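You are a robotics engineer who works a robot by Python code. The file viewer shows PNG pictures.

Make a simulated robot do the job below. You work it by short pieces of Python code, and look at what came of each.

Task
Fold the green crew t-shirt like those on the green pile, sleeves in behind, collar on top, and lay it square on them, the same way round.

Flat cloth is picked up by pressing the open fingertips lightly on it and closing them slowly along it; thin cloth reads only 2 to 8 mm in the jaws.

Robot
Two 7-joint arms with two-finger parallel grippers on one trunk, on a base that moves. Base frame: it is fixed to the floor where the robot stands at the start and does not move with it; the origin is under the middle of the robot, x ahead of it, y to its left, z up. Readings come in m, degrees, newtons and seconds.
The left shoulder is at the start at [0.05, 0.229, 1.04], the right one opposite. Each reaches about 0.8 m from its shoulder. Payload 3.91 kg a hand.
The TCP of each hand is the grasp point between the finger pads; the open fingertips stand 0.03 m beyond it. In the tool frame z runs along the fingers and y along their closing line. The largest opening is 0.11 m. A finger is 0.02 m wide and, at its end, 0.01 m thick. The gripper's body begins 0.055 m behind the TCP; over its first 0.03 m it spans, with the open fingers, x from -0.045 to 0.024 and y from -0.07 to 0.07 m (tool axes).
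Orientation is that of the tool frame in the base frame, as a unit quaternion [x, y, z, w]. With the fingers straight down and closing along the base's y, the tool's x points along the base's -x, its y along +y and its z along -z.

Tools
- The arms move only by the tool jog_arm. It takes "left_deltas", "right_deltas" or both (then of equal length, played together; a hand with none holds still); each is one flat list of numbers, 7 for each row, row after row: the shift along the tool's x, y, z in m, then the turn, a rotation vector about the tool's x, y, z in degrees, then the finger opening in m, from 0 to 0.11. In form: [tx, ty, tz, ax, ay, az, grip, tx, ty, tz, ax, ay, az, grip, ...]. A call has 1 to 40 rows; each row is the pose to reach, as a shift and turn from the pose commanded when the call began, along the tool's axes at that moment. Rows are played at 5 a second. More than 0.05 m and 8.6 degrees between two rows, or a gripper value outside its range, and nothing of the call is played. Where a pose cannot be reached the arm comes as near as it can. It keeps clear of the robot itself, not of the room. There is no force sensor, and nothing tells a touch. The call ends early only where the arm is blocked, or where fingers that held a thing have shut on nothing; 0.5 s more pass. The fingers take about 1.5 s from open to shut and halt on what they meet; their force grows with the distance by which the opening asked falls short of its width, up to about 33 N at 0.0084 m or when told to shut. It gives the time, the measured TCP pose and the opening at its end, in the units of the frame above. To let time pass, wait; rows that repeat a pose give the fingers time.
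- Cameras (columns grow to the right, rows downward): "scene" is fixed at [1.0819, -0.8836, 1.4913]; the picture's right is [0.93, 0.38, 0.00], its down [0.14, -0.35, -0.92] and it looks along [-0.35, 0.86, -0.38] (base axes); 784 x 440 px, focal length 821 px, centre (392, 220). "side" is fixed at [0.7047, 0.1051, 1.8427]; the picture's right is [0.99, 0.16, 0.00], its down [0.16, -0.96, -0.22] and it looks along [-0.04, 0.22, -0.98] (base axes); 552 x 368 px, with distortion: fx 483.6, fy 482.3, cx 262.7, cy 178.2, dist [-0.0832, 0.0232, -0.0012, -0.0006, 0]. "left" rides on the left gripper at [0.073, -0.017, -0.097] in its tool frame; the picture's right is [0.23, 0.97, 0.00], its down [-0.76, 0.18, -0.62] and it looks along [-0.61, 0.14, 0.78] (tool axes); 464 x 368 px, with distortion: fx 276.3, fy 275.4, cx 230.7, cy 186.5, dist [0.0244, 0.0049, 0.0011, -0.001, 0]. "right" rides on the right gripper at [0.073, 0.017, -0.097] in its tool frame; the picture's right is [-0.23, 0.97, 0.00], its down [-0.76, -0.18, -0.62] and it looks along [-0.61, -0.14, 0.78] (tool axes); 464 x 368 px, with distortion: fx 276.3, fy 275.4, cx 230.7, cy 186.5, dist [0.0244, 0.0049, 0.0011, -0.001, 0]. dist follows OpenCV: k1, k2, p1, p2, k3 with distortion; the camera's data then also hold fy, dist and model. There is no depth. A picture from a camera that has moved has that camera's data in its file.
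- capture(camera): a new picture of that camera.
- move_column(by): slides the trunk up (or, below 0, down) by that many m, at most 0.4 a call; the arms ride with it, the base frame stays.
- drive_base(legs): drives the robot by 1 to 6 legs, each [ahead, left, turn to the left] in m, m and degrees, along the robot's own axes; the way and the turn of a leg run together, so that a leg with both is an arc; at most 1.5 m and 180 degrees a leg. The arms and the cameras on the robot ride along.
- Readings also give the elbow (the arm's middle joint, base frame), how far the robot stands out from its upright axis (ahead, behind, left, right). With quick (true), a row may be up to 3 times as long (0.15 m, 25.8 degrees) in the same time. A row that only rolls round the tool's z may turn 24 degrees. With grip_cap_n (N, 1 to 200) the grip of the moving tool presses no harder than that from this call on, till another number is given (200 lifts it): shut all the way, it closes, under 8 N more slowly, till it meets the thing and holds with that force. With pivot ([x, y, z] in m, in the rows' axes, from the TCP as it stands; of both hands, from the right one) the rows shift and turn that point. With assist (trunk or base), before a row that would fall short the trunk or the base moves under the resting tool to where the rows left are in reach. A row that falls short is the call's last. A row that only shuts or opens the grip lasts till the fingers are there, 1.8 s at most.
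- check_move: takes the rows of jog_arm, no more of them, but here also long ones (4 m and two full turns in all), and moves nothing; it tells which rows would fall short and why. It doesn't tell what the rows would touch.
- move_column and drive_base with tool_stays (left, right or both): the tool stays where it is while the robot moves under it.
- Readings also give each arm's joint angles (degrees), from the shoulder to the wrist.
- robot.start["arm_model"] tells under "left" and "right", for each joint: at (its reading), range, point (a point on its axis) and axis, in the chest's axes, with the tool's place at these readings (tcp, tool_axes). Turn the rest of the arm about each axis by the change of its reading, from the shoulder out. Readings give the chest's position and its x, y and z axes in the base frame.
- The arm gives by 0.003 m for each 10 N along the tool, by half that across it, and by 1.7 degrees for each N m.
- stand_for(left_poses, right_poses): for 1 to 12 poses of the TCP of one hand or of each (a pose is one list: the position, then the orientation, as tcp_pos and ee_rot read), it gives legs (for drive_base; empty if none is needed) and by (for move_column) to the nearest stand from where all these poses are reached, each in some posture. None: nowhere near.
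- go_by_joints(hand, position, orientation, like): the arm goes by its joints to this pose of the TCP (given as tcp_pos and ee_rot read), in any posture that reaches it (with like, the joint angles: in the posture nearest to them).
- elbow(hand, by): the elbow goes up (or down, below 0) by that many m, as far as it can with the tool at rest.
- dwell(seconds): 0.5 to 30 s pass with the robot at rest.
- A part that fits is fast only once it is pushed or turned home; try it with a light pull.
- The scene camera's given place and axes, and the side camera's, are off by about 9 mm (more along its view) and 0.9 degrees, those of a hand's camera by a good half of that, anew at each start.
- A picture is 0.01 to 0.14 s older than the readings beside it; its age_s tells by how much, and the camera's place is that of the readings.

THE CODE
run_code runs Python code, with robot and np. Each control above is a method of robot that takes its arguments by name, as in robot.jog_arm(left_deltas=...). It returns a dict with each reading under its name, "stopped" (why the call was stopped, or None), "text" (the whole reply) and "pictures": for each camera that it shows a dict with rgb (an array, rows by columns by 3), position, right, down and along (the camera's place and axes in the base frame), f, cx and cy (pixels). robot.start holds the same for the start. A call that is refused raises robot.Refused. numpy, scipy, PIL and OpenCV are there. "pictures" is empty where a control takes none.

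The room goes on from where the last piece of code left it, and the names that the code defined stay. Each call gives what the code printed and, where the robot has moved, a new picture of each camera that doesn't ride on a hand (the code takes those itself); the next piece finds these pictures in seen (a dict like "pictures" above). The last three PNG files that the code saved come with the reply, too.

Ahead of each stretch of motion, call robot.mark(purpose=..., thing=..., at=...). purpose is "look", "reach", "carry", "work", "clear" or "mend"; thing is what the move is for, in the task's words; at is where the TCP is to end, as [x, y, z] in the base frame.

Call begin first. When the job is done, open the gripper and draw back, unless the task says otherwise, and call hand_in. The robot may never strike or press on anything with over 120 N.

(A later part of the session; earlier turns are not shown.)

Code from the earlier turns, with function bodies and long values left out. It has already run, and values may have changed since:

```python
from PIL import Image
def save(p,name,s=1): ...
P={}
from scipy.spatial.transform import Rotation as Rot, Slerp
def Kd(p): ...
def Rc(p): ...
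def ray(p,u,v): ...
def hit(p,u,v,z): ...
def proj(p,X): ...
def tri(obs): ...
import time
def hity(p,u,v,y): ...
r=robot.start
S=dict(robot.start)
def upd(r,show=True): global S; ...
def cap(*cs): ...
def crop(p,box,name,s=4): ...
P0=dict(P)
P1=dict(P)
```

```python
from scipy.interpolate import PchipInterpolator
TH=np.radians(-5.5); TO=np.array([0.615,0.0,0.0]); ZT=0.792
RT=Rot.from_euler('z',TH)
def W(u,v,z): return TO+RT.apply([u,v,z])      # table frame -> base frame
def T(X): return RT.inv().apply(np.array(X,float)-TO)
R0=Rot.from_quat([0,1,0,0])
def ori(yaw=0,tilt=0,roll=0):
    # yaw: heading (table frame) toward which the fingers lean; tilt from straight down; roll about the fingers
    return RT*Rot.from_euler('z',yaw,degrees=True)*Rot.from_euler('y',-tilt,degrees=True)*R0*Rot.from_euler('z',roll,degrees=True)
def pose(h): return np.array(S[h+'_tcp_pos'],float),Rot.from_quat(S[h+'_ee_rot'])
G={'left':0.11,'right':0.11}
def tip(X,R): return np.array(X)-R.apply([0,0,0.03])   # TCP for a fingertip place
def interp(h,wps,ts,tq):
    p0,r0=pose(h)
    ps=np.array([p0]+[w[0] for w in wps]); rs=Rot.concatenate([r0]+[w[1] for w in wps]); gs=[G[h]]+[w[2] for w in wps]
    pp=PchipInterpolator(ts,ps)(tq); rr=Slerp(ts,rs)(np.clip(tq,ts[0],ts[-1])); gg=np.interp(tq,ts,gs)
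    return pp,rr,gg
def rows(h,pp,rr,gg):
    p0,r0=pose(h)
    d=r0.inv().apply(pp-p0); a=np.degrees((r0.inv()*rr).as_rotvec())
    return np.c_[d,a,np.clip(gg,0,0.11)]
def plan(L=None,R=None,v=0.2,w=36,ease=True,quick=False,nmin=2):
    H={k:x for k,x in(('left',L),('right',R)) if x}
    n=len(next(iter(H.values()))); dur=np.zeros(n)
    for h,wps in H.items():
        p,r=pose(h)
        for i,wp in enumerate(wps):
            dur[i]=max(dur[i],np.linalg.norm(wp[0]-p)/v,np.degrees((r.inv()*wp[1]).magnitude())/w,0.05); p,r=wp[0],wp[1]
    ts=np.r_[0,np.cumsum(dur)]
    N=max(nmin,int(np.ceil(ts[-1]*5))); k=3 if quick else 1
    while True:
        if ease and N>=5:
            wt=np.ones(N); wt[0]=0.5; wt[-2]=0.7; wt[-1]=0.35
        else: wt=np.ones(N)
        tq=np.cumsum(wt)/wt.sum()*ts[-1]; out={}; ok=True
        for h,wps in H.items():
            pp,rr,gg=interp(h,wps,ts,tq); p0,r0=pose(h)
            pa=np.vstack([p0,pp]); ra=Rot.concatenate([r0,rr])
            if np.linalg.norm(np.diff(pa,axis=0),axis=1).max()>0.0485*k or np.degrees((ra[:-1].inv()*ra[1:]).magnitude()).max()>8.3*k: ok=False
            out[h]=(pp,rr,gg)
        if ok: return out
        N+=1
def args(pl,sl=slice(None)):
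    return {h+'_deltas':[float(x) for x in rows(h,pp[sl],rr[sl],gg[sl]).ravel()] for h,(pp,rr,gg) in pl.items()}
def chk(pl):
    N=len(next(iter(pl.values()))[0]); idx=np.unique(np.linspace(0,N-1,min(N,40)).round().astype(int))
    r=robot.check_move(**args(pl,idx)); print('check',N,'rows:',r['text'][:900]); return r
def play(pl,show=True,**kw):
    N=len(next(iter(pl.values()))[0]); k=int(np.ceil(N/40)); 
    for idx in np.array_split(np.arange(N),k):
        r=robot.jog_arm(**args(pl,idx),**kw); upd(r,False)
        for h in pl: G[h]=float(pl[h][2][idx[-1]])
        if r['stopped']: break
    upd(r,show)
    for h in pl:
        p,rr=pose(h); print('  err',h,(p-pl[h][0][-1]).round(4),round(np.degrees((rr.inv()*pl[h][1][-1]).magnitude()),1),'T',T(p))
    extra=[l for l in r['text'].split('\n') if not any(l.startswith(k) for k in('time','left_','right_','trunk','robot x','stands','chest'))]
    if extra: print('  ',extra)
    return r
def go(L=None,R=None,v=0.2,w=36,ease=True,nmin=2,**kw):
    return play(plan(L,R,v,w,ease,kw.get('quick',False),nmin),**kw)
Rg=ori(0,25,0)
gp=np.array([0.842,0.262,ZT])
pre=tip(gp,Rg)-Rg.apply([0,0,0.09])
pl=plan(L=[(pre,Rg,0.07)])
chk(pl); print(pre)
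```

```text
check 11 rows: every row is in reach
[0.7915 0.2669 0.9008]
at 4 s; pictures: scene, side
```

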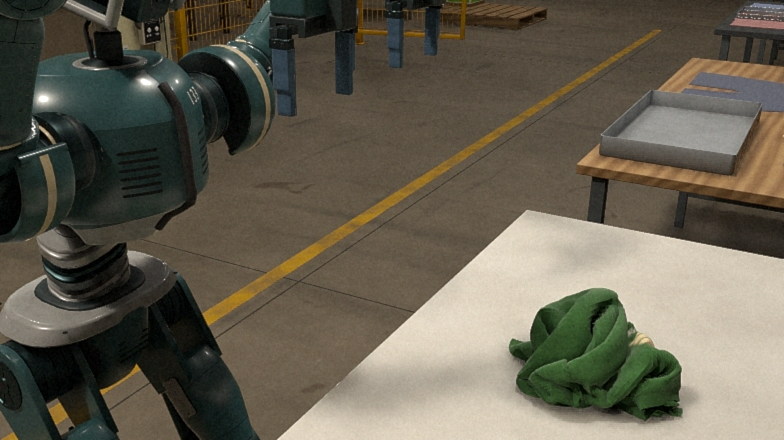

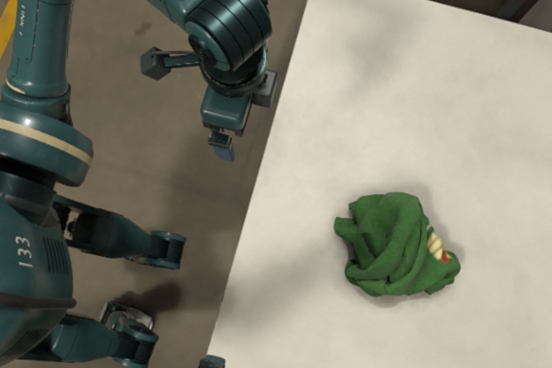

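```python
robot.mark(purpose='reach',thing='green crew t-shirt (free corner)',at=[float(x) for x in tip(gp,Rg)])
play(pl)
cap('left','right','scene','side'); P2=dict(P)
Image.fromarray(P['left']['rgb'][::-1,::-1]).resize((1160,920),Image.BICUBIC).save('l.png')
crop(P['scene'],(420,200,720,430),'sc.png',4)
```

```text
t 7.0 stopped None base [0.2522, 0.0458, -5.8] chest [0.2528, 0.0471, 1.1595] out [0.53, 0.3, 0.5, 0.35]
  left [0.7917, 0.2668, 0.9006] [0.049, 0.976, -0.01, 0.214] open 0.0688 q [-59.0, 138.5, 29.8, 106.7, 73.8, -35.6, 71.1] el [0.5589, 0.4451, 1.267]
  right [0.6565, -0.0468, 1.2868] [0.047, 0.999, 0.002, -0.003] open 0.1102 q [148.8, 11.5, -118.8, 73.4, -32.5, 98.3, -129.8] el [0.441, -0.247, 1.417]
  err left [ 0.0002 -0.0001 -0.0002] 0.4 T [0.1503 0.2825 0.9006]
   ["left joints allow a turn about the tool's z of: [250.0, -100.0]"]
at 7 s; pictures: scene, side, l.png, sc.png
```

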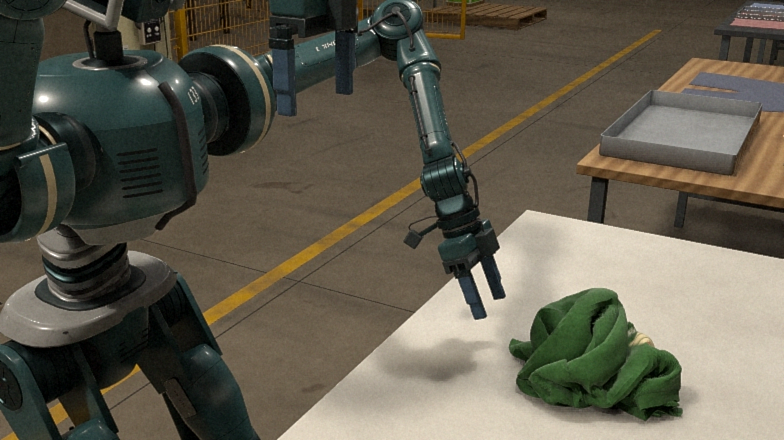

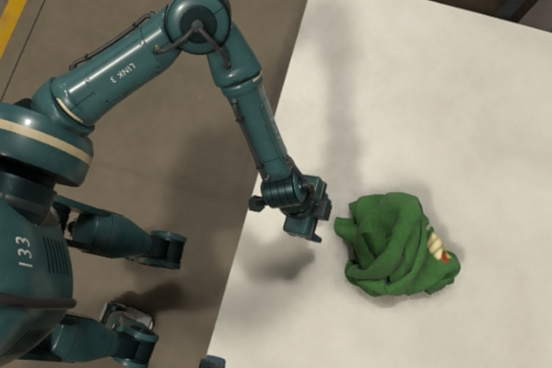

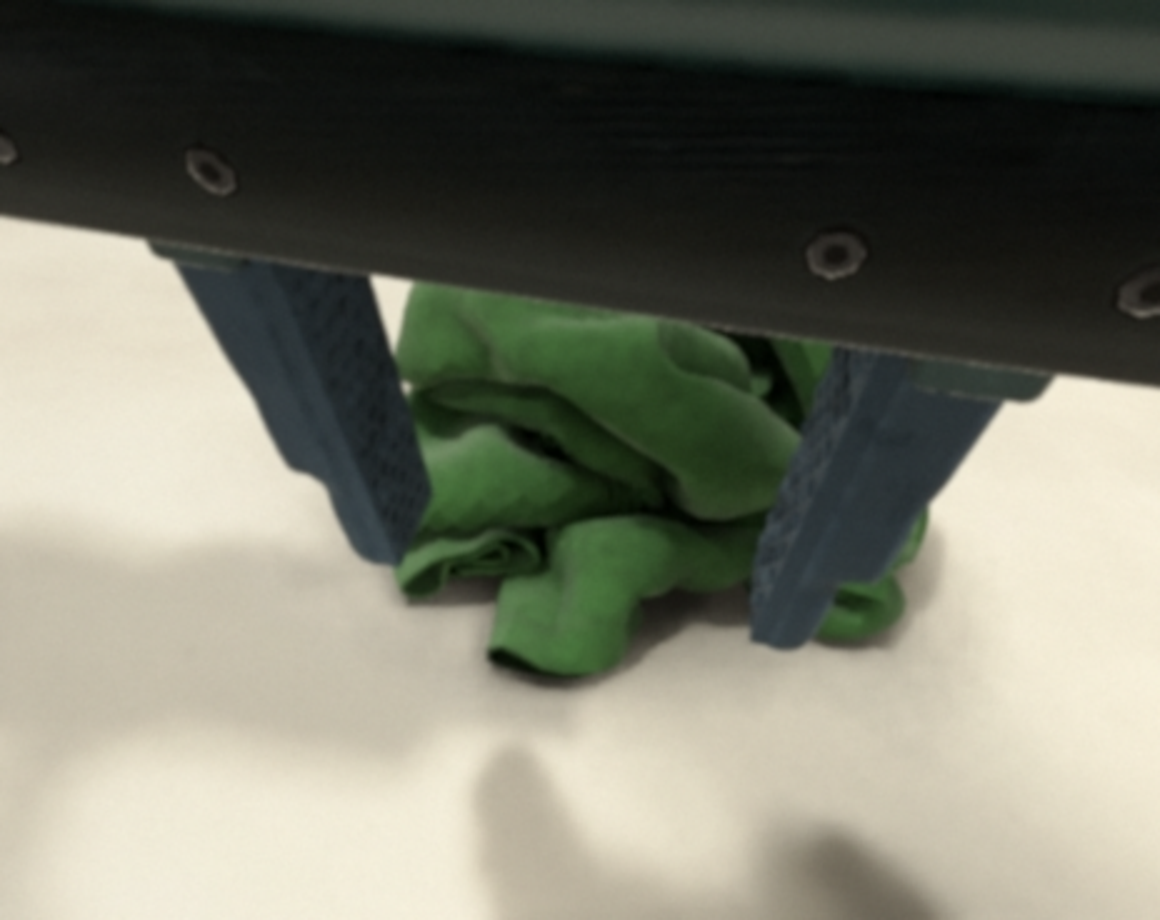

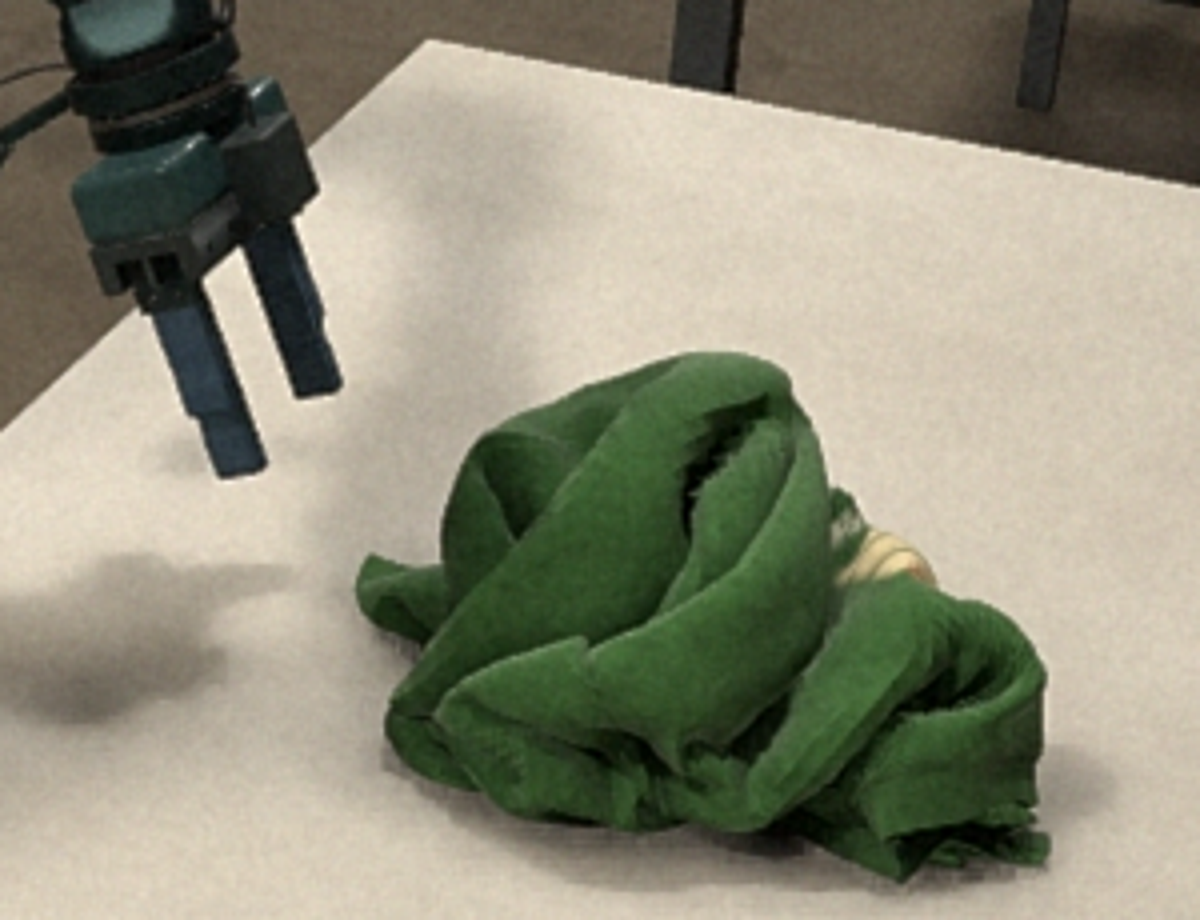

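```python
def fl(u,v,s=2.5): return 464-u/s-0.5,368-v/s-0.5
def showh(c,name,s=2.5,flip=True):
    a=P[c]['rgb'][::-1,::-1] if flip else P[c]['rgb']
    Image.fromarray(a).resize((int(464*s),int(368*s)),Image.BICUBIC).save(name)
def tips(h,S_=None):
    S_=S_ or S
    R=Rot.from_quat(S_[h+'_ee_rot']); t=np.array(S_[h+'_tcp_pos']); o=S_[h+'_opening']/2+0.005
    return [t+R.apply([0,s*o,0.03]) for s in(-1,1)]
for X in tips('left'): print(X,'scene',(proj(P['scene'],X)[0]+.5-[420,200])*4,'side',proj(P['side'],X),'left',(np.array([464,368])-proj(P['left'],X)[0]-.5)*2.5)
print('tip',tri([(P1['left'],120+650/8-.5,110+85/8-.5),(P2['left'],*fl(489,652))]))
print('tip',tri([(P1['right'],344+670/8-.5,40+115/8-.5),(P2['left'],*fl(489,652))]))
print('tip',tri([(P2['scene'],420+372/4-.5,200+553/4-.5),(P2['left'],*fl(489,652))]))
for z in(0.795,0.805,0.815): print(z,[hit(P2['left'],*fl(u,v),z) for u,v in[(489,652),(560,677),(620,660),(500,585),(410,598)]])
crop(P['side'],(270,180,370,260),'s.png',10)
```

```text
[0.8003 0.2264 0.8733] scene [296.7172 434.5938] side [[319.422  234.3042]] left [769.9703 585.8142]
[0.8081 0.3048 0.8734] scene [367.2862 352.7515] side [[328.5188 197.1226]] left [404.692  512.3932]
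tip (array([0.8244, 0.2874, 0.8213]), [array([ 0.3, -0.1]), array([-1. ,  0.4])])
tip (array([0.8278, 0.2876, 0.8158]), [array([1.1, 0.3]), array([-1.6, -2.2])])
tip (array([0.8276, 0.284 , 0.8041]), [array([ 4.9, -5. ]), array([ -5.8, -15.3])])
0.795 [array([0.851 , 0.2934, 0.795 ]), array([0.8449, 0.2693, 0.795 ]), array([0.8562, 0.2509, 0.795 ]), array([0.8854, 0.2973, 0.795 ]), array([0.8713, 0.3265, 0.795 ])]
0.805 [array([0.8407, 0.2914, 0.805 ]), array([0.835 , 0.2687, 0.805 ]), array([0.8456, 0.2515, 0.805 ]), array([0.873, 0.295, 0.805]), array([0.8598, 0.3224, 0.805 ])]
0.815 [array([0.8304, 0.2893, 0.815 ]), array([0.825 , 0.2681, 0.815 ]), array([0.835, 0.252, 0.815]), array([0.8606, 0.2927, 0.815 ]), array([0.8482, 0.3183, 0.815 ])]
at 7 s; pictures: s.png
```

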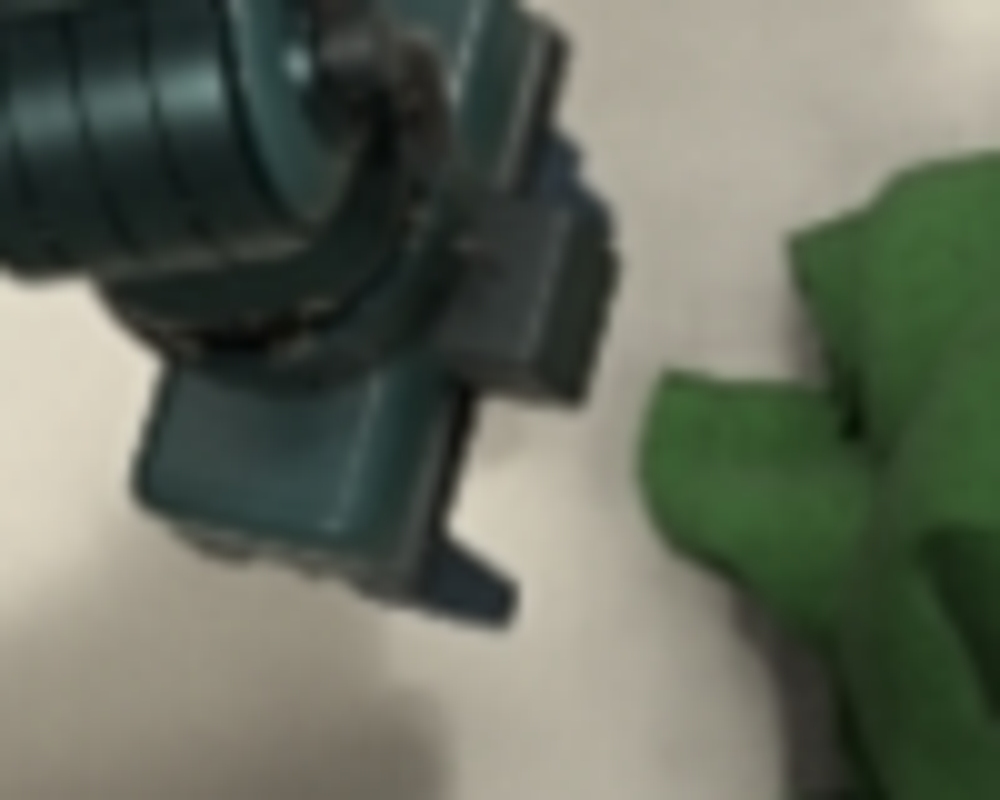

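```python
S0=dict(robot.start); S2=dict(S)
S1=dict(S); S1.update({'left_tcp_pos':[0.6354,0.3263,1.2717],'left_ee_rot':[0.046,0.999,-0.001,0.002],'left_opening':0.1102})
from PIL import ImageDraw
def montage(items,name,half=20,s=7,cols=4):
    n=len(items); rows_=(n+cols-1)//cols; w=2*half*s
    M=Image.new('RGB',(cols*w,rows_*w))
    for i,(p,uv) in enumerate(items):
        x0,y0=int(round(uv[0]))-half,int(round(uv[1]))-half
        im=Image.fromarray(p['rgb']).crop((x0,y0,x0+2*half,y0+2*half)).resize((w,w),Image.BICUBIC)
        im=Image.fromarray((255*(np.array(im)/255.)**0.6).astype('uint8'))
        d=ImageDraw.Draw(im); cx,cy=(uv[0]-x0+.5)*s,(uv[1]-y0+.5)*s
        d.ellipse([cx-3,cy-3,cx+3,cy+3],outline='red'); d.text((3,3),str(i),fill='yellow'); d.rectangle([0,0,w-1,w-1],outline='white')
        M.paste(im,((i%cols)*w,(i//cols)*w)); print(i,'centre in montage',((i%cols)*w+cx).round(),((i//cols)*w+cy).round())
    M.save(name)
items=[];XS=[]
for PP,SS,hs in((P0,S0,('left','right')),(P1,S1,('left','right')),(P2,S2,('left',))):
    for h in hs:
        for X in tips(h,SS):
            uv=proj(PP['scene'],X)[0]+[-12,7]; items.append((PP['scene'],uv)); XS.append(X)
montage(items,'m1.png')
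items2=[];XS2=[]
for PP,SS,h,k in((P0,S0,'left',0),(P0,S0,'left',1),(P0,S0,'right',1),(P1,S1,'left',0),(P1,S1,'right',1),(P2,S2,'left',0)):
    X=tips(h,SS)[k]; items2.append((PP['side'],proj(PP['side'],X)[0])); XS2.append(X)
montage(items2,'m2.png')
```

```text
0 centre in montage 145.0 141.0
1 centre in montage 425.0 143.0
2 centre in montage 704.0 146.0
3 centre in montage 985.0 146.0
4 centre in montage 143.0 422.0
5 centre in montage 425.0 421.0
6 centre in montage 707.0 423.0
7 centre in montage 986.0 423.0
8 centre in montage 141.0 705.0
9 centre in montage 426.0 701.0
0 centre in montage 144.0 146.0
1 centre in montage 420.0 145.0
2 centre in montage 706.0 146.0
3 centre in montage 982.0 143.0
4 centre in montage 146.0 425.0
5 centre in montage 426.0 426.0
at 7 s; pictures: m1.png, m2.png
```

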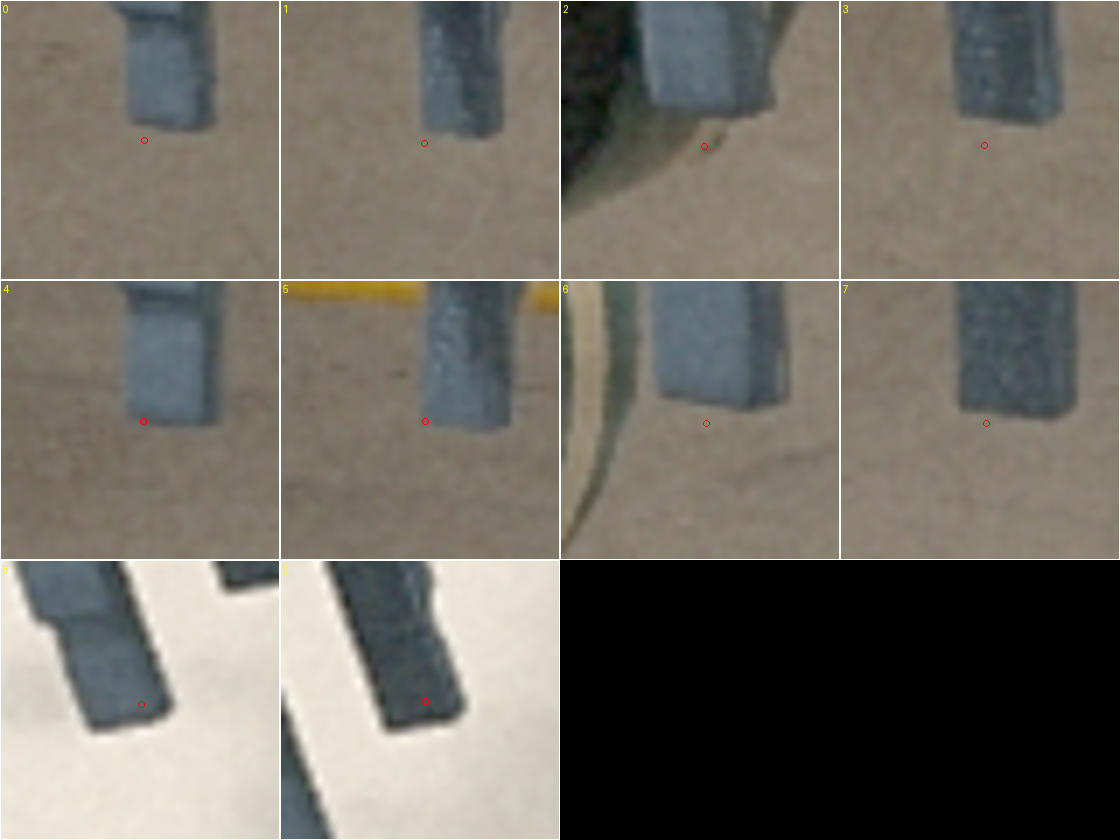

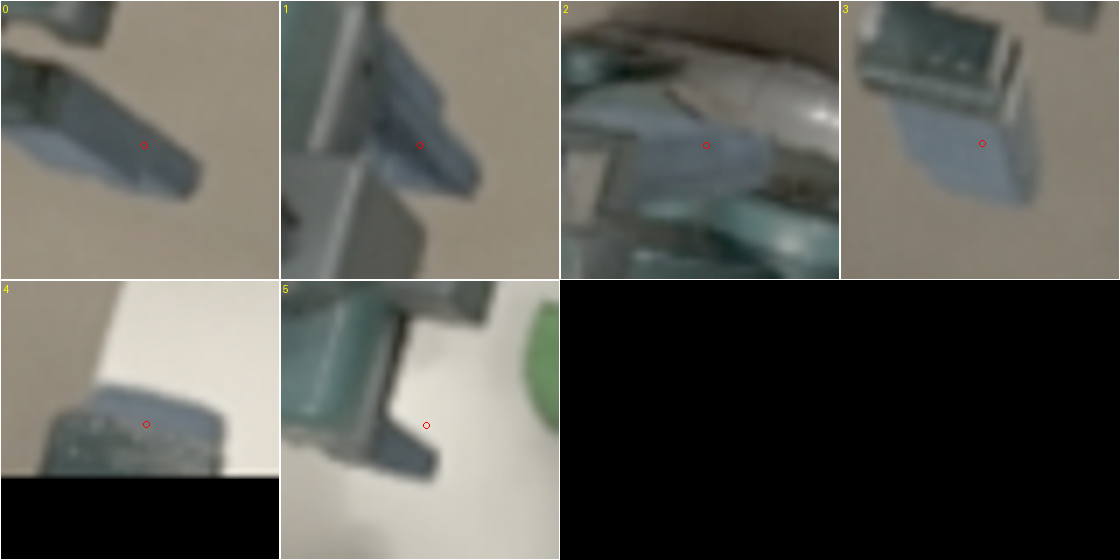

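```python
from scipy.optimize import least_squares
o1=np.array([(171-145,122-141),(462-425,130-143),(712-704,105-146),(1008-985,116-146),(173-143,420-422),(467-425,425-421),(724-707,400-423),(1017-986,410-423),(130-141,718-705),(424-426,716-701)])/7.
o2=np.array([(165-144,176-146),(447-420,176-145),(738-706,160-146),(985-982,180-143),(160-146,420-425),(412-426,460-426)])/7.
OBS=[('scene',it[0],X,it[1]+o,2.0) for it,X,o in zip(items,XS,o1)]+[('side',it[0],X,it[1]+o,2.0) for it,X,o in zip(items2,XS2,o2)]
for X,uv in zip(tips('left',S2),[(782,606),(398,532)]): OBS.append(('left',P2['left'],X,np.array(fl(*uv)),3.0))
for X,uv in zip(tips('left',S1),[(222/2,236/2),(683/2,326/2)]): OBS.append(('left',P1['left'],X,np.array(uv),4.0))
for X,uv in zip(tips('right',S1),[(303/2.5,430/2.5),(888/2.5,312/2.5)]): OBS.append(('right',P1['right'],X,np.array(uv),4.0))
from scipy.ndimage import map_coordinates
def edgepts(p,a,b,n=8,w=5):
    g=p['rgb'].astype(float).mean(2); a=np.array(a,float);b=np.array(b,float); d=(b-a)/np.linalg.norm(b-a); nn=np.array([-d[1],d[0]]); out=[]
    for t in np.linspace(0,1,n):
        c=a+t*(b-a); s=np.arange(-w,w+.01,.25)
        pr=np.mean([map_coordinates(g,[(c+k*d)[1]+s*nn[1],(c+k*d)[0]+s*nn[0]],order=1,mode='nearest') for k in range(-2,3)],0)
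        gr=np.abs(np.gradient(pr)); m=gr>0.5*gr.max(); out.append(c+nn*(s[m]*gr[m]).sum()/gr[m].sum())
    return out
ED=[]
def addE(c,p,a,b,k):
    for q in edgepts(p,a,b): ED.append((c,p,q,k))
addE('scene',P0['scene'],(520,217),(285,432),0); addE('scene',P0['scene'],(535,211),(775,256),1)
addE('side',P0['side'],(305,8),(206,360),0); addE('side',P0['side'],(440,3),(545,30),1)
addE('left',P1['left'],(160,4),(455,83),0); addE('left',P1['left'],(458,149),(412,201),1)
addE('right',P1['right'],(5,47),(165,4),0)
addE('right',P0['right'],(140,158),(335,135),0); addE('left',P0['left'],(112,163),(325,218),0)
PTS=[[('left',P1['left'],(120+650/8-.5,110+85/8-.5)),('left',P2['left'],fl(489,652)),('right',P1['right'],(344+670/8-.5,40+115/8-.5)),('scene',P2['scene'],(420+372/4-.5,200+553/4-.5)),('side',P2['side'],(270+665/10-.5,180+372/10-.5))],
     [('left',P1['left'],(120+765/8-.5,110+178/8-.5)),('right',P1['right'],(344+818/8-.5,40+157/8-.5)),('side',P2['side'],(270+788/10-.5,180+238/10-.5))]]
CAMS=['scene','side','left','right']; CAL={c:np.zeros(6) for c in CAMS}
def cal(c,p,x=None):
    x=CAL[c] if x is None else x
    M=Rc(p); q=dict(p); q['position']=np.array(p['position'])+M.T@x[:3]
    M2=Rot.from_rotvec(x[3:]).as_matrix()@M; q['right'],q['down'],q['along']=M2
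    return q
def resid(x):
    C={c:x[6*i:6*i+6] for i,c in enumerate(CAMS)}; z,x0,th,vl=x[24:28]; res=[]
    for c in CAMS:
        k=1 if c in('scene','side') else .55
        res+=list(C[c][:3]/(np.array([.006,.006,.01])*k))+list(C[c][3:]/(np.radians(.7)*k))
    for c,p,X,uv,s in OBS: res+=list((proj(cal(c,p,C[c]),X)[0]-uv)/s)
    for c,p,uv,k in ED:
        X=hit(cal(c,p,C[c]),*uv,z); d=Rot.from_euler('z',-th).apply(X-[x0,0,0]); res.append((d[0] if k==0 else d[1]-vl)/0.006)
    for i,pt in enumerate(PTS):
        X=x[28+3*i:31+3*i]
        for c,p,uv in pt: res+=list((proj(cal(c,p,C[c]),X)[0]-uv)/1.2)
    return np.array(res)
x0=np.r_[np.zeros(24),0.792,0.615,TH,0.9,0.826,0.287,0.817,0.85,0.32,0.81]
sol=least_squares(resid,x0,x_scale=0.01); x=sol.x
for i,c in enumerate(CAMS): CAL[c]=x[6*i:6*i+6]; print(c,CAL[c][:3],np.degrees(CAL[c][3:]))
print(x[24:26],np.degrees(x[26]),x[27:], 'rms',np.sqrt(np.mean(sol.fun**2)))
print('sd',np.sqrt(np.diag(np.linalg.inv(sol.jac.T@sol.jac)))[24:])
print(sol.fun.round(1))
```

```text
scene [0.0051 0.0007 0.0014] [-0.4987 -0.4507  0.9684]
side [-0.0029  0.0013 -0.0138] [-0.67   -0.1981  0.2631]
left [-0.001   0.0015  0.0039] [ 0.3989 -0.204  -0.2649]
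right [ 0.     -0.0016  0.0041] [ 0.4343 -0.1652 -0.5335]
[0.7989 0.6171] -5.729862793229704 [0.9121 0.8377 0.2898 0.8127 0.8599 0.3231 0.8111] rms 0.4408615245950896
sd [0.0022 0.0019 0.0038 0.0046 0.0018 0.0012 0.0019 0.003  0.0028 0.0064]
[ 0.8  0.1  0.1 -0.7 -0.6  1.4 -0.5  0.2 -1.4 -1.  -0.3  0.4 -0.3  0.4  0.7  1.  -0.5 -0.7  0.  -0.5  0.7  1.1 -0.4 -1.4  0.1 -0.1 -0.4 -0.2 -0.
  0.4 -0.5  0.1  0.3  0.1 -0.4  0.   0.1  0.5 -0.4  0.3  1.2 -0.2  0.8 -0.2  0.4  0.  -0.   0.6 -0.9 -0.2  0.5 -0.1 -0.5  0.7  0.4 -0.2  1.1  0.6
 -0.   0.7 -0.5 -0.2 -0.3  0.   0.4 -0.5 -0.8 -0.8  0.7  0.6  0.4  0.3  0.2  0.1 -0.  -0.1  0.1  0.1  0.2  0.1  0.1  0.2  0.2  0.3 -0.1 -0.2 -0.2
 -0.1 -0.1 -0.2 -0.2 -0.2 -0.  -0.1 -0.  -0.  -0.1 -0.  -0.1 -0.1  0.2  0.2 -0.  -0.  -0.1 -0.3 -0.2 -0.5 -0.2 -0.2 -0.2 -0.1 -0.1 -0.   0.1  0.1
  0.2  0.1  0.1  0.1  0.   0.  -0.  -0.1 -0.  -0.  -0.1 -0.2 -0.2 -0.1 -0.1 -0.2  0.2  0.2  0.2  0.1  0.  -0.  -0.1 -0.1  0.2  0.7 -0.6 -0.9  0.6
  0.4  0.6 -0.9 -0.1 -0.5  0.2 -0.  -0.1  0.4 -0.4 -0.1]
at 7 s; pictures: none, as the robot has not moved
```

```python
TH=np.radians(-5.73); TO=np.array([0.6171,0.0,0.0]); ZT=0.799; RT=Rot.from_euler('z',TH)
def cap(*cs):
    for c in cs:
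        p=robot.capture(camera=c)['pictures'][c]; P[c]=cal(c,p); P[c]['raw']=p
    return [P[c] for c in cs]
for PP in(P0,P1,P2):
    for c in CAMS:
        raw=PP[c]; PP[c]=cal(c,raw); PP[c]['raw']=raw
def grip(L=None,R=None,n=5,hold=2,**kw):
    pl={}
    for h,g in(('left',L),('right',R)):
        if g is None: continue
        gg=np.r_[np.linspace(G[h],g,n+1)[1:],[g]*hold]
        pl[h+'_deltas']=[float(x) for q in gg for x in(0,0,0,0,0,0,q)]; G[h]=g
    r=robot.jog_arm(**pl,**kw); upd(r,False); print('grip',S['left_opening'],S['right_opening'],r['stopped'],S['time']); return r
Rg=ori(0,25,0); gp=np.array([0.849,0.269,ZT+0.005])
go(L=[(tip(gp,Rg),Rg,0.062)],v=0.1)
cap('left'); showh('left','l0.png')
grip(L=0.0,n=4,hold=1)
cap('left'); showh('left','l.png')
```

```text
t 8.2 stopped None base [0.2522, 0.0458, -5.8] chest [0.2527, 0.0475, 1.159] out [0.56, 0.3, 0.46, 0.35]
  left [0.8241, 0.2707, 0.8515] [0.049, 0.975, -0.012, 0.215] open 0.0626 q [-66.3, 146.8, 25.0, 95.5, 75.8, -25.0, 72.1] el [0.5898, 0.406, 1.2479]
  right [0.6563, -0.0463, 1.2869] [0.047, 0.999, 0.001, -0.003] open 0.1102 q [148.8, 11.4, -118.8, 73.3, -32.5, 98.4, -129.8] el [0.441, -0.247, 1.417]
  err left [-0.0123  0.0004  0.0203] 0.2 T [0.1789 0.29   0.8515]
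   ['left hand out of reach, approached as far as the arm can: row 4 (row 4: joint 1, 2 at its end (1 is at the shoulder); short by 0.015 m and 0.0 degrees)', "left joints allow a turn about the tool's z of: [240.0, -100.0]"]
grip 0.0 0.1102 None 10.2
at 10 s; pictures: scene, side, l0.png, l.png
```

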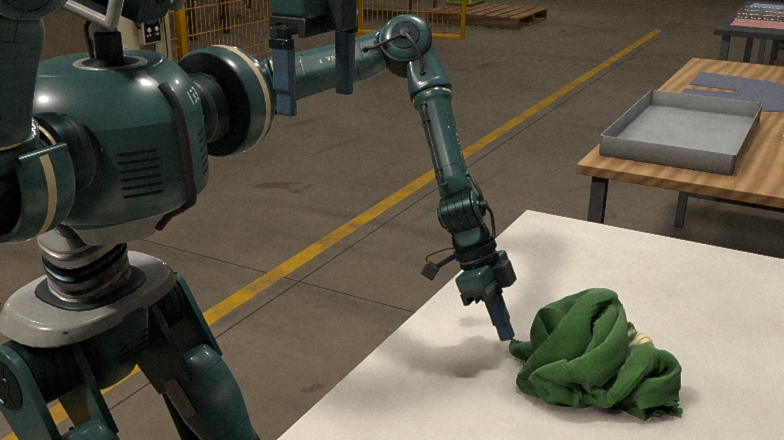

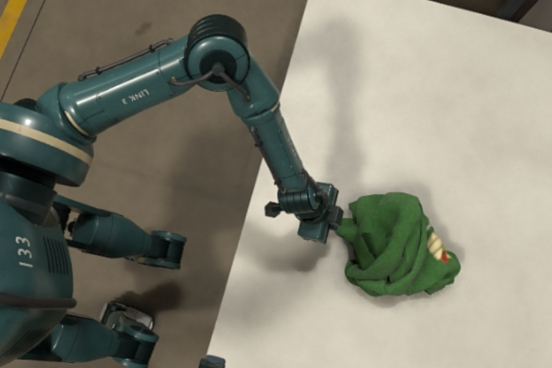

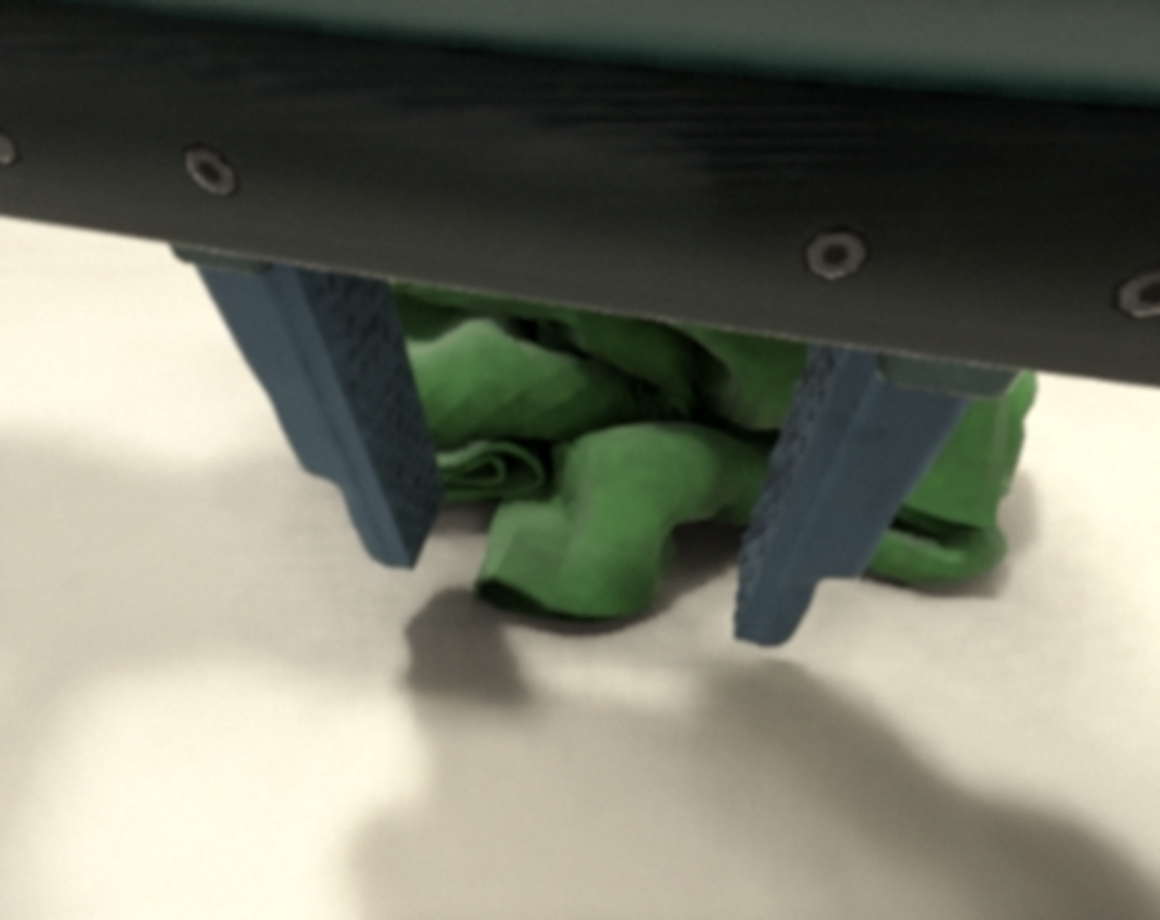

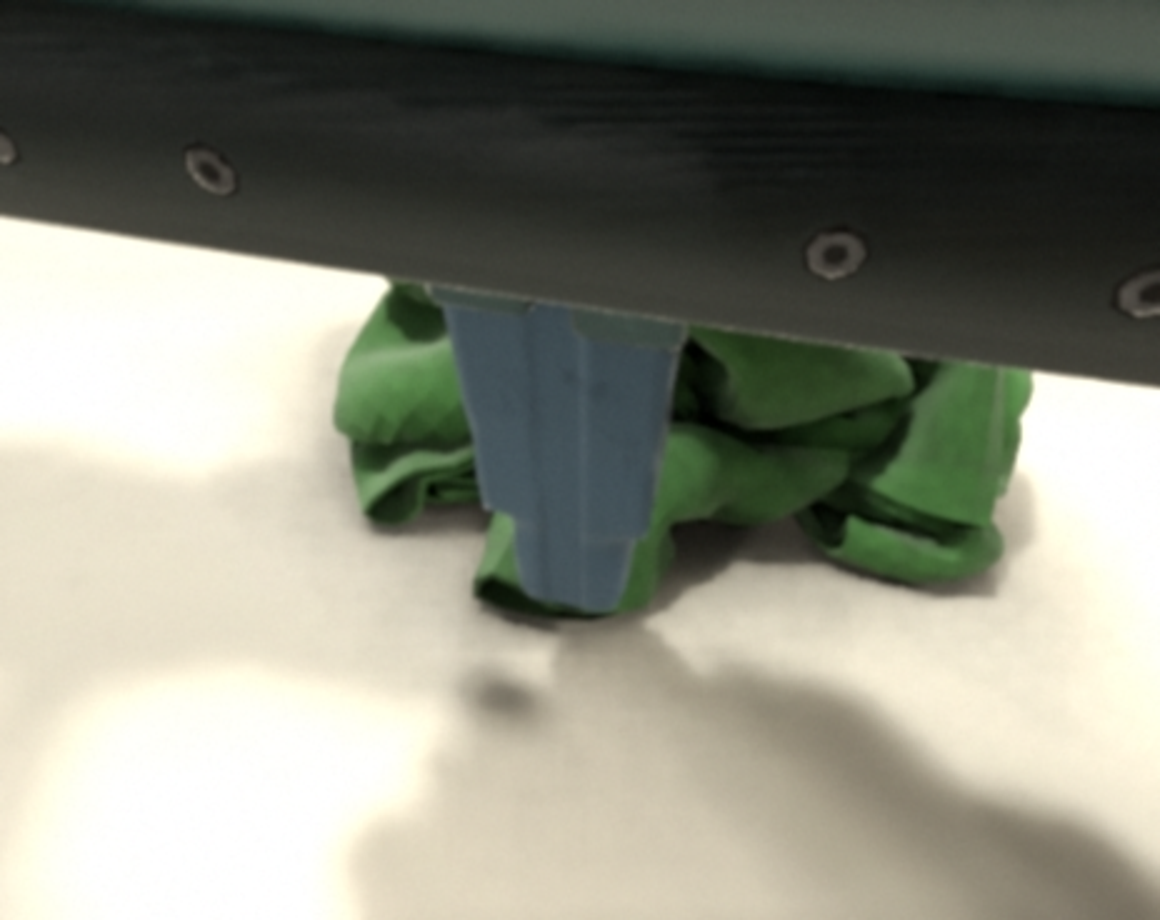

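```python
AM=robot.start['arm_model']
def _rot(a,t):
    K=np.array([[0,-a[2],a[1]],[a[2],0,-a[0]],[-a[1],a[0],0]]); return np.eye(3)+np.sin(t)*K+(1-np.cos(t))*K@K
ARM={}
for h in AM:
    m=AM[h]; ax=np.array(m['axis']); ax/=np.linalg.norm(ax,axis=1)[:,None]
    u,s,vt=np.linalg.svd(np.array(m['tool_axes']).T)
    ARM[h]=dict(at=np.array(m['at']),ax=ax,pt=np.array(m['point']),tcp=np.array(m['tcp']),R=u@vt,lo=np.array(m['range'])[:,0],hi=np.array(m['range'])[:,1])
def fk(h,q):
    m=ARM[h]; R=np.eye(3); t=np.zeros(3); pts=[];axs=[]
    for i in range(7):
        pts.append(R@m['pt'][i]+t); axs.append(R@m['ax'][i])
        Ri=_rot(m['ax'][i],np.radians(q[i]-m['at'][i])); t=t+R@(m['pt'][i]-Ri@m['pt'][i]); R=R@Ri
    return R@m['tcp']+t,R@m['R'],np.array(pts),np.array(axs)
def chest():
    return np.array(S['chest position'],float),Rot.from_matrix(np.array(S['chest axes']).T)
def ik(h,p,r,q0,ch=None,it=80,center=0.02):
    c,Rch=ch or chest(); pc=Rch.inv().apply(np.array(p)-c); Rt=(Rch.inv()*r).as_matrix(); m=ARM[h]; q=np.array(q0,float)
    mid=(m['lo']+m['hi'])/2; hw=(m['hi']-m['lo'])/2
    for k in range(it):
        x,R,pts,axs=fk(h,q); e=np.r_[pc-x,0.3*Rot.from_matrix(Rt@R.T).as_rotvec()]
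        J=np.vstack([np.cross(axs,x-pts).T,0.3*axs.T]); Jp=J.T@np.linalg.inv(J@J.T+1e-4*np.eye(6))
        g=-((q-mid)/hw)**5*center*10*(k<it-15)
        dq=Jp@e+(np.eye(7)-Jp@J)@g; n=np.abs(dq).max()
        if n>0.3: dq*=0.3/n
        q=np.clip(q+np.degrees(dq),m['lo']+1,m['hi']-1)
    x,R,pts,axs=fk(h,q)
    return q,np.linalg.norm(pc-x),np.degrees(Rot.from_matrix(Rt@R.T).magnitude()),c+Rch.apply(pts[3])
def margin(h,q): return np.minimum(q-ARM[h]['lo'],ARM[h]['hi']-q).min()
def iks(h,p,r,ch=None,n=24,seed=0):
    rg=np.random.default_rng(seed); m=ARM[h]; out=[]
    for i in range(n):
        q,e,a,el=ik(h,p,r,m['lo']+(m['hi']-m['lo'])*rg.random(7),ch)
        if e<0.002 and a<1 and not any(np.abs(q-o[0]).max()<25 for o in out): out.append((q,el))
    for q,el in out: print('  ',q.round(0),'margin',margin(h,q).round(0),'elbow',el.round(3))
    return out
c,Rch=chest()
for h in('left','right'):
    x,R,pts,_=fk(h,S[h+'_joint angles']); print(c+Rch.apply(x),S[h+'_tcp_pos'],c+Rch.apply(pts[3]),S[h+'_elbow'])
print('grasp'); o=iks('left',tip(gp,Rg),Rg)
ch=(c+[0,0,0.12],Rch)
for yaw,tilt in((0,90),(-30,90),(-60,90),(-30,110)):
    print('high',yaw,tilt); o=iks('left',[0.80,0.33,1.72],ori(yaw,tilt,0),ch)
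```

```text
[0.8228 0.2697 0.8514] [0.8228, 0.27, 0.8516] [0.5902 0.4067 1.2484] [0.5902, 0.407, 1.248]
[ 0.6566 -0.0465  1.2867] [0.6564, -0.0466, 1.2868] [ 0.441  -0.2467  1.4169] [0.441, -0.247, 1.417]
grasp
   [  70.   51.  -91.   90. -122.   57. -130.] margin 42.0 elbow [0.547 0.476 1.088]
   [ 54.  49. -67.  90.  50. -66.  42.] margin 49.0 elbow [0.529 0.471 1.037]
   [ 28.  27. -19.  90.  26. -85.  18.] margin 30.0 elbow [0.489 0.388 0.922]
high 0 90
   [ 142.   44.  -78.   67. -110.   65. -156.] margin 16.0 elbow [0.49  0.456 1.467]
   [123. -10.  40.  67. -28. -88. -31.] margin 13.0 elbow [0.57  0.205 1.459]
   [ -19.  138.   66.   67.  -89.   51. -153.] margin 9.0 elbow [0.431 0.456 1.504]
   [-22. 137.  71.  67.  87. -53.  27.] margin 10.0 elbow [0.44  0.458 1.498]
   [142. -21.  80.  67. 121.  73. 132.] margin 2.0 elbow [0.494 0.161 1.516]
high -30 90
   [140.  -3.  77.  49. -33. -95. -50.] margin 20.0 elbow [0.521 0.254 1.52 ]
   [-14. 143.  37.  49.  -7.  49. 147.] margin 4.0 elbow [0.42  0.44  1.521]
   [ 122.   33.  -24.   49. -109.   81.  168.] margin 4.0 elbow [0.556 0.408 1.435]
   [133.  43. -60.  49. 100. -67. -11.] margin 37.0 elbow [0.513 0.449 1.45 ]
   [122.  32. -22.  49.  70. -82. -12.] margin 33.0 elbow [0.558 0.406 1.435]
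   [-34. 135.  90.  49. 123. -58. -15.] margin 12.0 elbow [0.478 0.461 1.472]
   [145.  45. -88.  49. -59.  59. 166.] margin 6.0 elbow [0.48 0.46 1.47]
high -60 90
high -30 110
   [127.  -9.  68.  69.  -5. -91. -51.] margin 14.0 elbow [0.563 0.214 1.472]
   [-11. 134.  36.  69.  17.  22. 120.] margin 13.0 elbow [0.404 0.479 1.495]
   [ 104.   20.   10.   69. -130.   76.  164.] margin 8.0 elbow [0.612 0.349 1.37 ]
   [  -4.  143.   16.   69. -128.  -28.  -80.] margin 4.0 elbow [0.383 0.447 1.528]
   [119.  51. -53.  69.  98. -43.  -5.] margin 51.0 elbow [0.522 0.484 1.39 ]
   [154.  -9. 113.  69. 137.  80. 104.] margin 14.0 elbow [0.465 0.225 1.553]
   [-38. 124.  88.  69. 126. -29. -14.] margin 23.0 elbow [0.469 0.502 1.428]
   [ 151.   55. -108.   69.  -39.   25.  157.] margin 15.0 elbow [0.45  0.501 1.446]
at 10 s; pictures: none, as the robot has not moved
```

```python
class Short(Exception): pass
def safe(pl,tol=0.006,**kw):
    N=len(next(iter(pl.values()))[0]); idx=np.unique(np.linspace(0,N-1,min(N,40)).round().astype(int))
    r=robot.check_move(**args(pl,idx))
    if 'every row is in reach' not in r['text']: print(r['text']); raise Short('check failed')
    r=play(pl,**kw)
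    for h in pl:
        if np.linalg.norm(pose(h)[0]-pl[h][0][-1])>tol: raise Short('off '+h)
    return r
def go(L=None,R=None,v=0.2,w=36,ease=True,nmin=2,tol=0.006,**kw):
    return safe(plan(L,R,v,w,ease,kw.get('quick',False),nmin),tol,**kw)
def mark(pu,th,at): robot.mark(purpose=pu,thing=th,at=[float(x) for x in at])
mark('mend','green crew t-shirt (free corner)',tip(gp,Rg))
grip(L=0.062,n=1,hold=0)
upd(robot.move_column(by=-0.06,tool_stays='left'))
go(L=[(tip(gp,Rg),Rg,0.062)],v=0.08)
cap('left'); showh('left','l0.png')
grip(L=0.0,n=4,hold=1)
cap('left'); showh('left','l.png')
```

```text
grip 0.0619 0.1102 None 11.4
t 12.9 stopped None base [0.2536, 0.0503, -6.0] chest [0.2527, 0.0472, 1.0992] out [0.56, 0.3, 0.47, 0.35]
  left [0.8232, 0.2703, 0.8518] [0.048, 0.975, -0.012, 0.219] open 0.0619 q [-57.0, 144.5, 25.2, 99.8, 85.2, -29.6, 63.5] el [0.5681, 0.4188, 1.224]
  right [0.6566, -0.0466, 1.2276] [0.047, 0.999, 0.002, -0.003] open 0.1102 q [148.8, 11.4, -118.8, 73.2, -32.4, 98.4, -129.8] el [0.4411, -0.247, 1.357]
t 13.8 stopped None base [0.2534, 0.0503, -6.0] chest [0.2515, 0.047, 1.0997] out [0.58, 0.3, 0.48, 0.35]
  left [0.8346, 0.2693, 0.8344] [0.047, 0.976, -0.007, 0.214] open 0.0619 q [-62.8, 144.0, 29.6, 95.3, 84.8, -31.7, 61.5] el [0.5781, 0.419, 1.2022]
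  right [0.6552, -0.0468, 1.2276] [0.047, 0.999, 0.002, -0.002] open 0.1102 q [148.8, 11.4, -118.8, 73.4, -32.4, 98.3, -129.8] el [0.4409, -0.2471, 1.3579]
  err left [-0.0018 -0.001   0.0032] 0.6 T [0.1895 0.2897 0.8344]
   ["left joints allow a turn about the tool's z of: [230.0, -110.0]"]
grip 0.0065 0.1102 None 20.5
at 21 s; pictures: scene, side, l0.png, l.png
```

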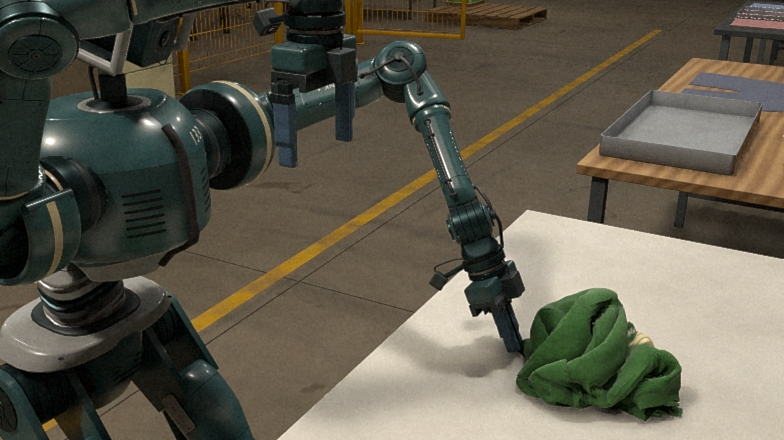

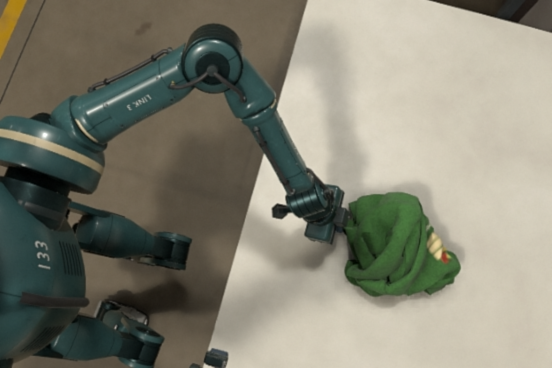

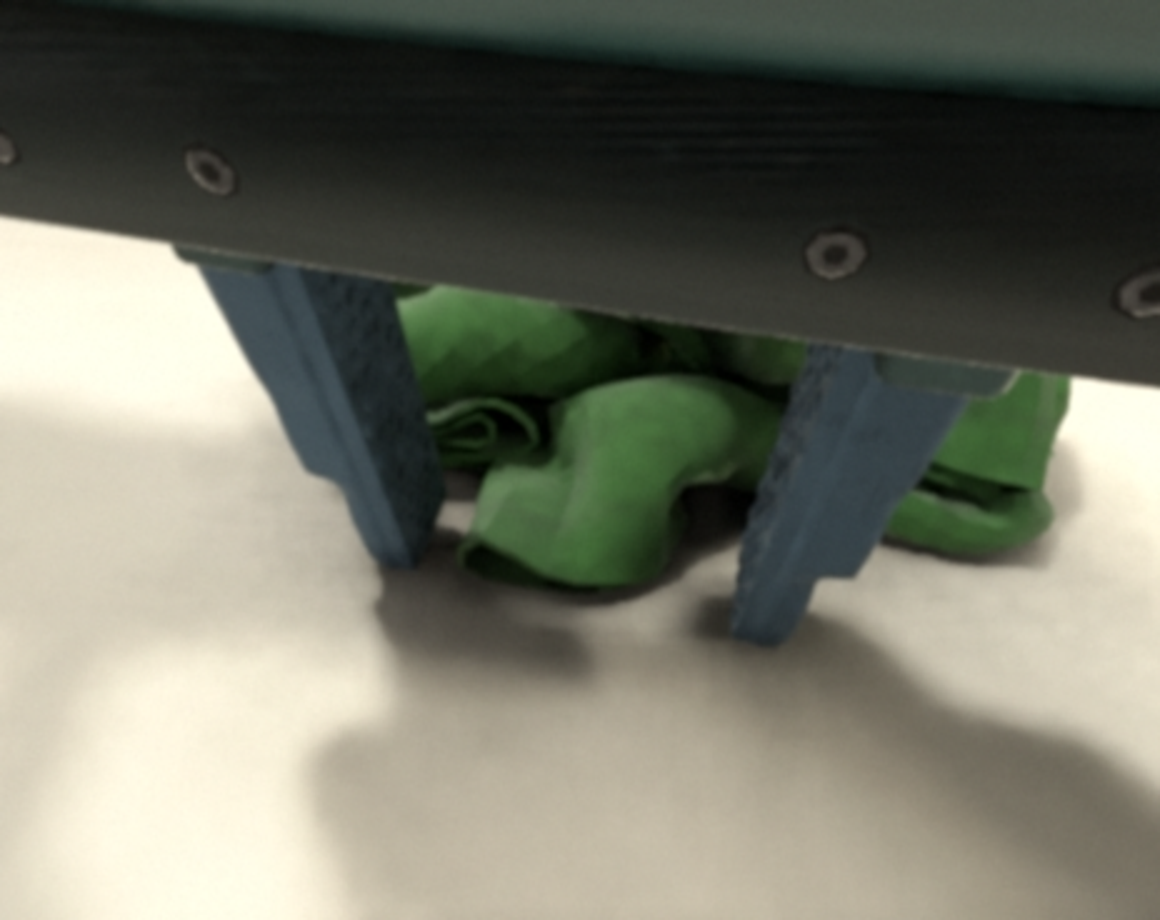

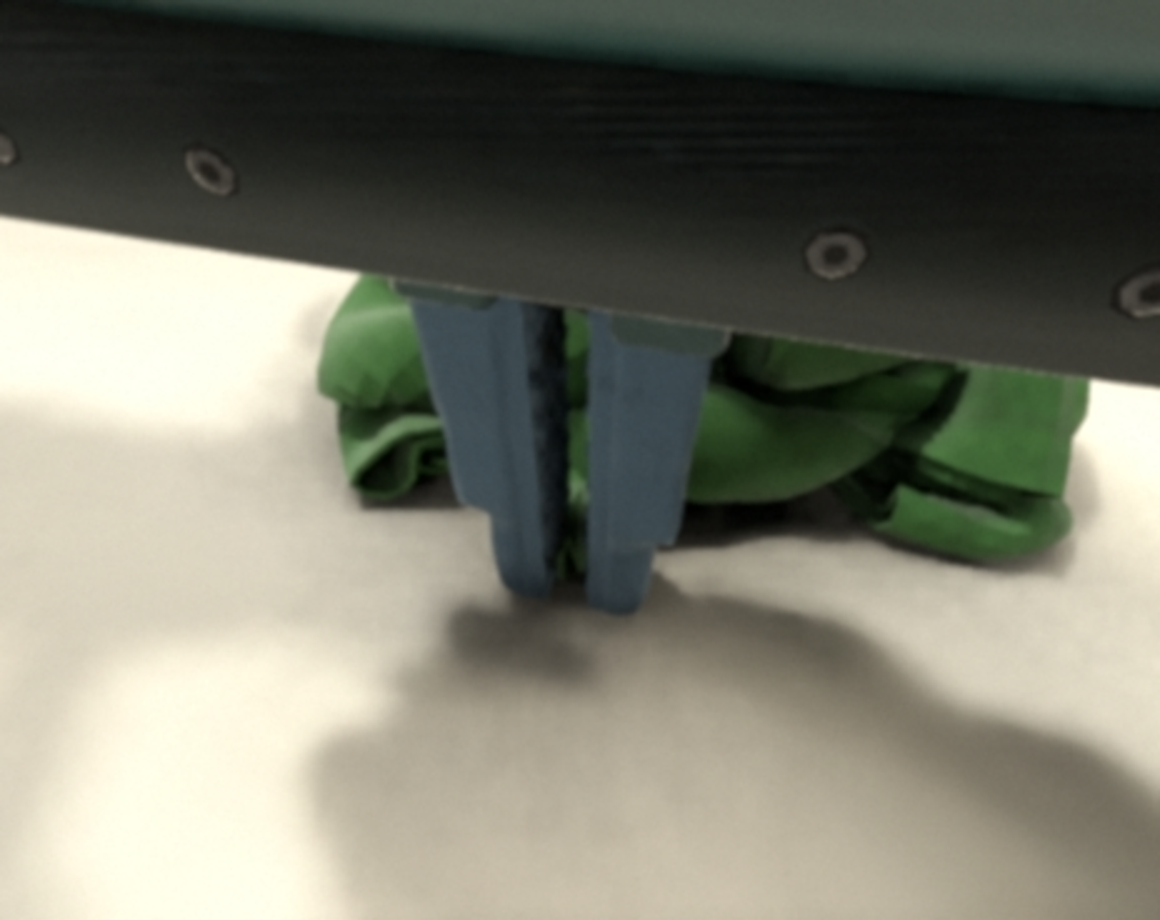

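```python
def grip(L=None,R=None,n=1,hold=0,**kw):
    pl={}
    for h,g in(('left',L),('right',R)):
        if g is None: continue
        gg=np.r_[np.linspace(G[h],g,n+1)[1:],[g]*hold]
        pl[h+'_deltas']=[float(x) for q in gg for x in(0,0,0,0,0,0,q)]; G[h]=g
    r=robot.jog_arm(**pl,**kw); upd(r,False); print('grip',S['left_opening'],S['right_opening'],r['stopped'],S['time']); return r
t0=time.time()
mark('work','green crew t-shirt (lift to hang it out)',[0.80,0.33,1.70])
go(L=[(np.array([0.80,0.285,0.90]),ori(0,35,0),0.0),(np.array([0.82,0.31,1.15]),ori(-10,60,0),0.0)],v=0.2)
cap('scene','side'); save(P['scene'],'a.png')
upd(robot.move_column(by=0.18))
cap('left','right','scene'); showh('right','r.png',2); showh('left','l.png',2)
print(time.time()-t0)
```

```text
t 22.9 stopped None base [0.2535, 0.0503, -6.0] chest [0.2527, 0.0475, 1.0989] out [0.57, 0.3, 0.57, 0.35]
  left [0.8208, 0.3104, 1.1462] [0.118, 0.857, -0.074, 0.497] open 0.0043 q [-18.1, 117.9, 29.7, 111.8, 82.5, -35.3, 42.3] el [0.418, 0.531, 1.24]
  right [0.6565, -0.0462, 1.227] [0.047, 0.999, 0.001, -0.003] open 0.1102 q [148.8, 11.4, -118.8, 73.2, -32.4, 98.4, -129.8] el [0.441, -0.2468, 1.3568]
  err left [ 0.0008  0.0004 -0.0038] 0.7 T [0.1717 0.3292 1.1462]
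   ["left joints allow a turn about the tool's z of: [210.0, -130.0]"]
t 26.4 stopped None base [0.2536, 0.0503, -6.0] chest [0.2531, 0.0473, 1.2792] out [0.57, 0.3, 0.57, 0.35]
  left [0.8214, 0.3096, 1.325] [0.118, 0.857, -0.073, 0.496] open 0.0043 q [-18.8, 117.7, 30.4, 111.9, 82.2, -35.6, 42.5] el [0.4189, 0.532, 1.419]
  right [0.657, -0.0464, 1.4058] [0.047, 0.999, 0.001, -0.003] open 0.1102 q [148.7, 11.6, -118.7, 73.5, -32.6, 98.3, -129.6] el [0.4411, -0.2481, 1.5369]
46.38788628578186
at 28 s; pictures: scene, side, a.png, r.png, l.png
```

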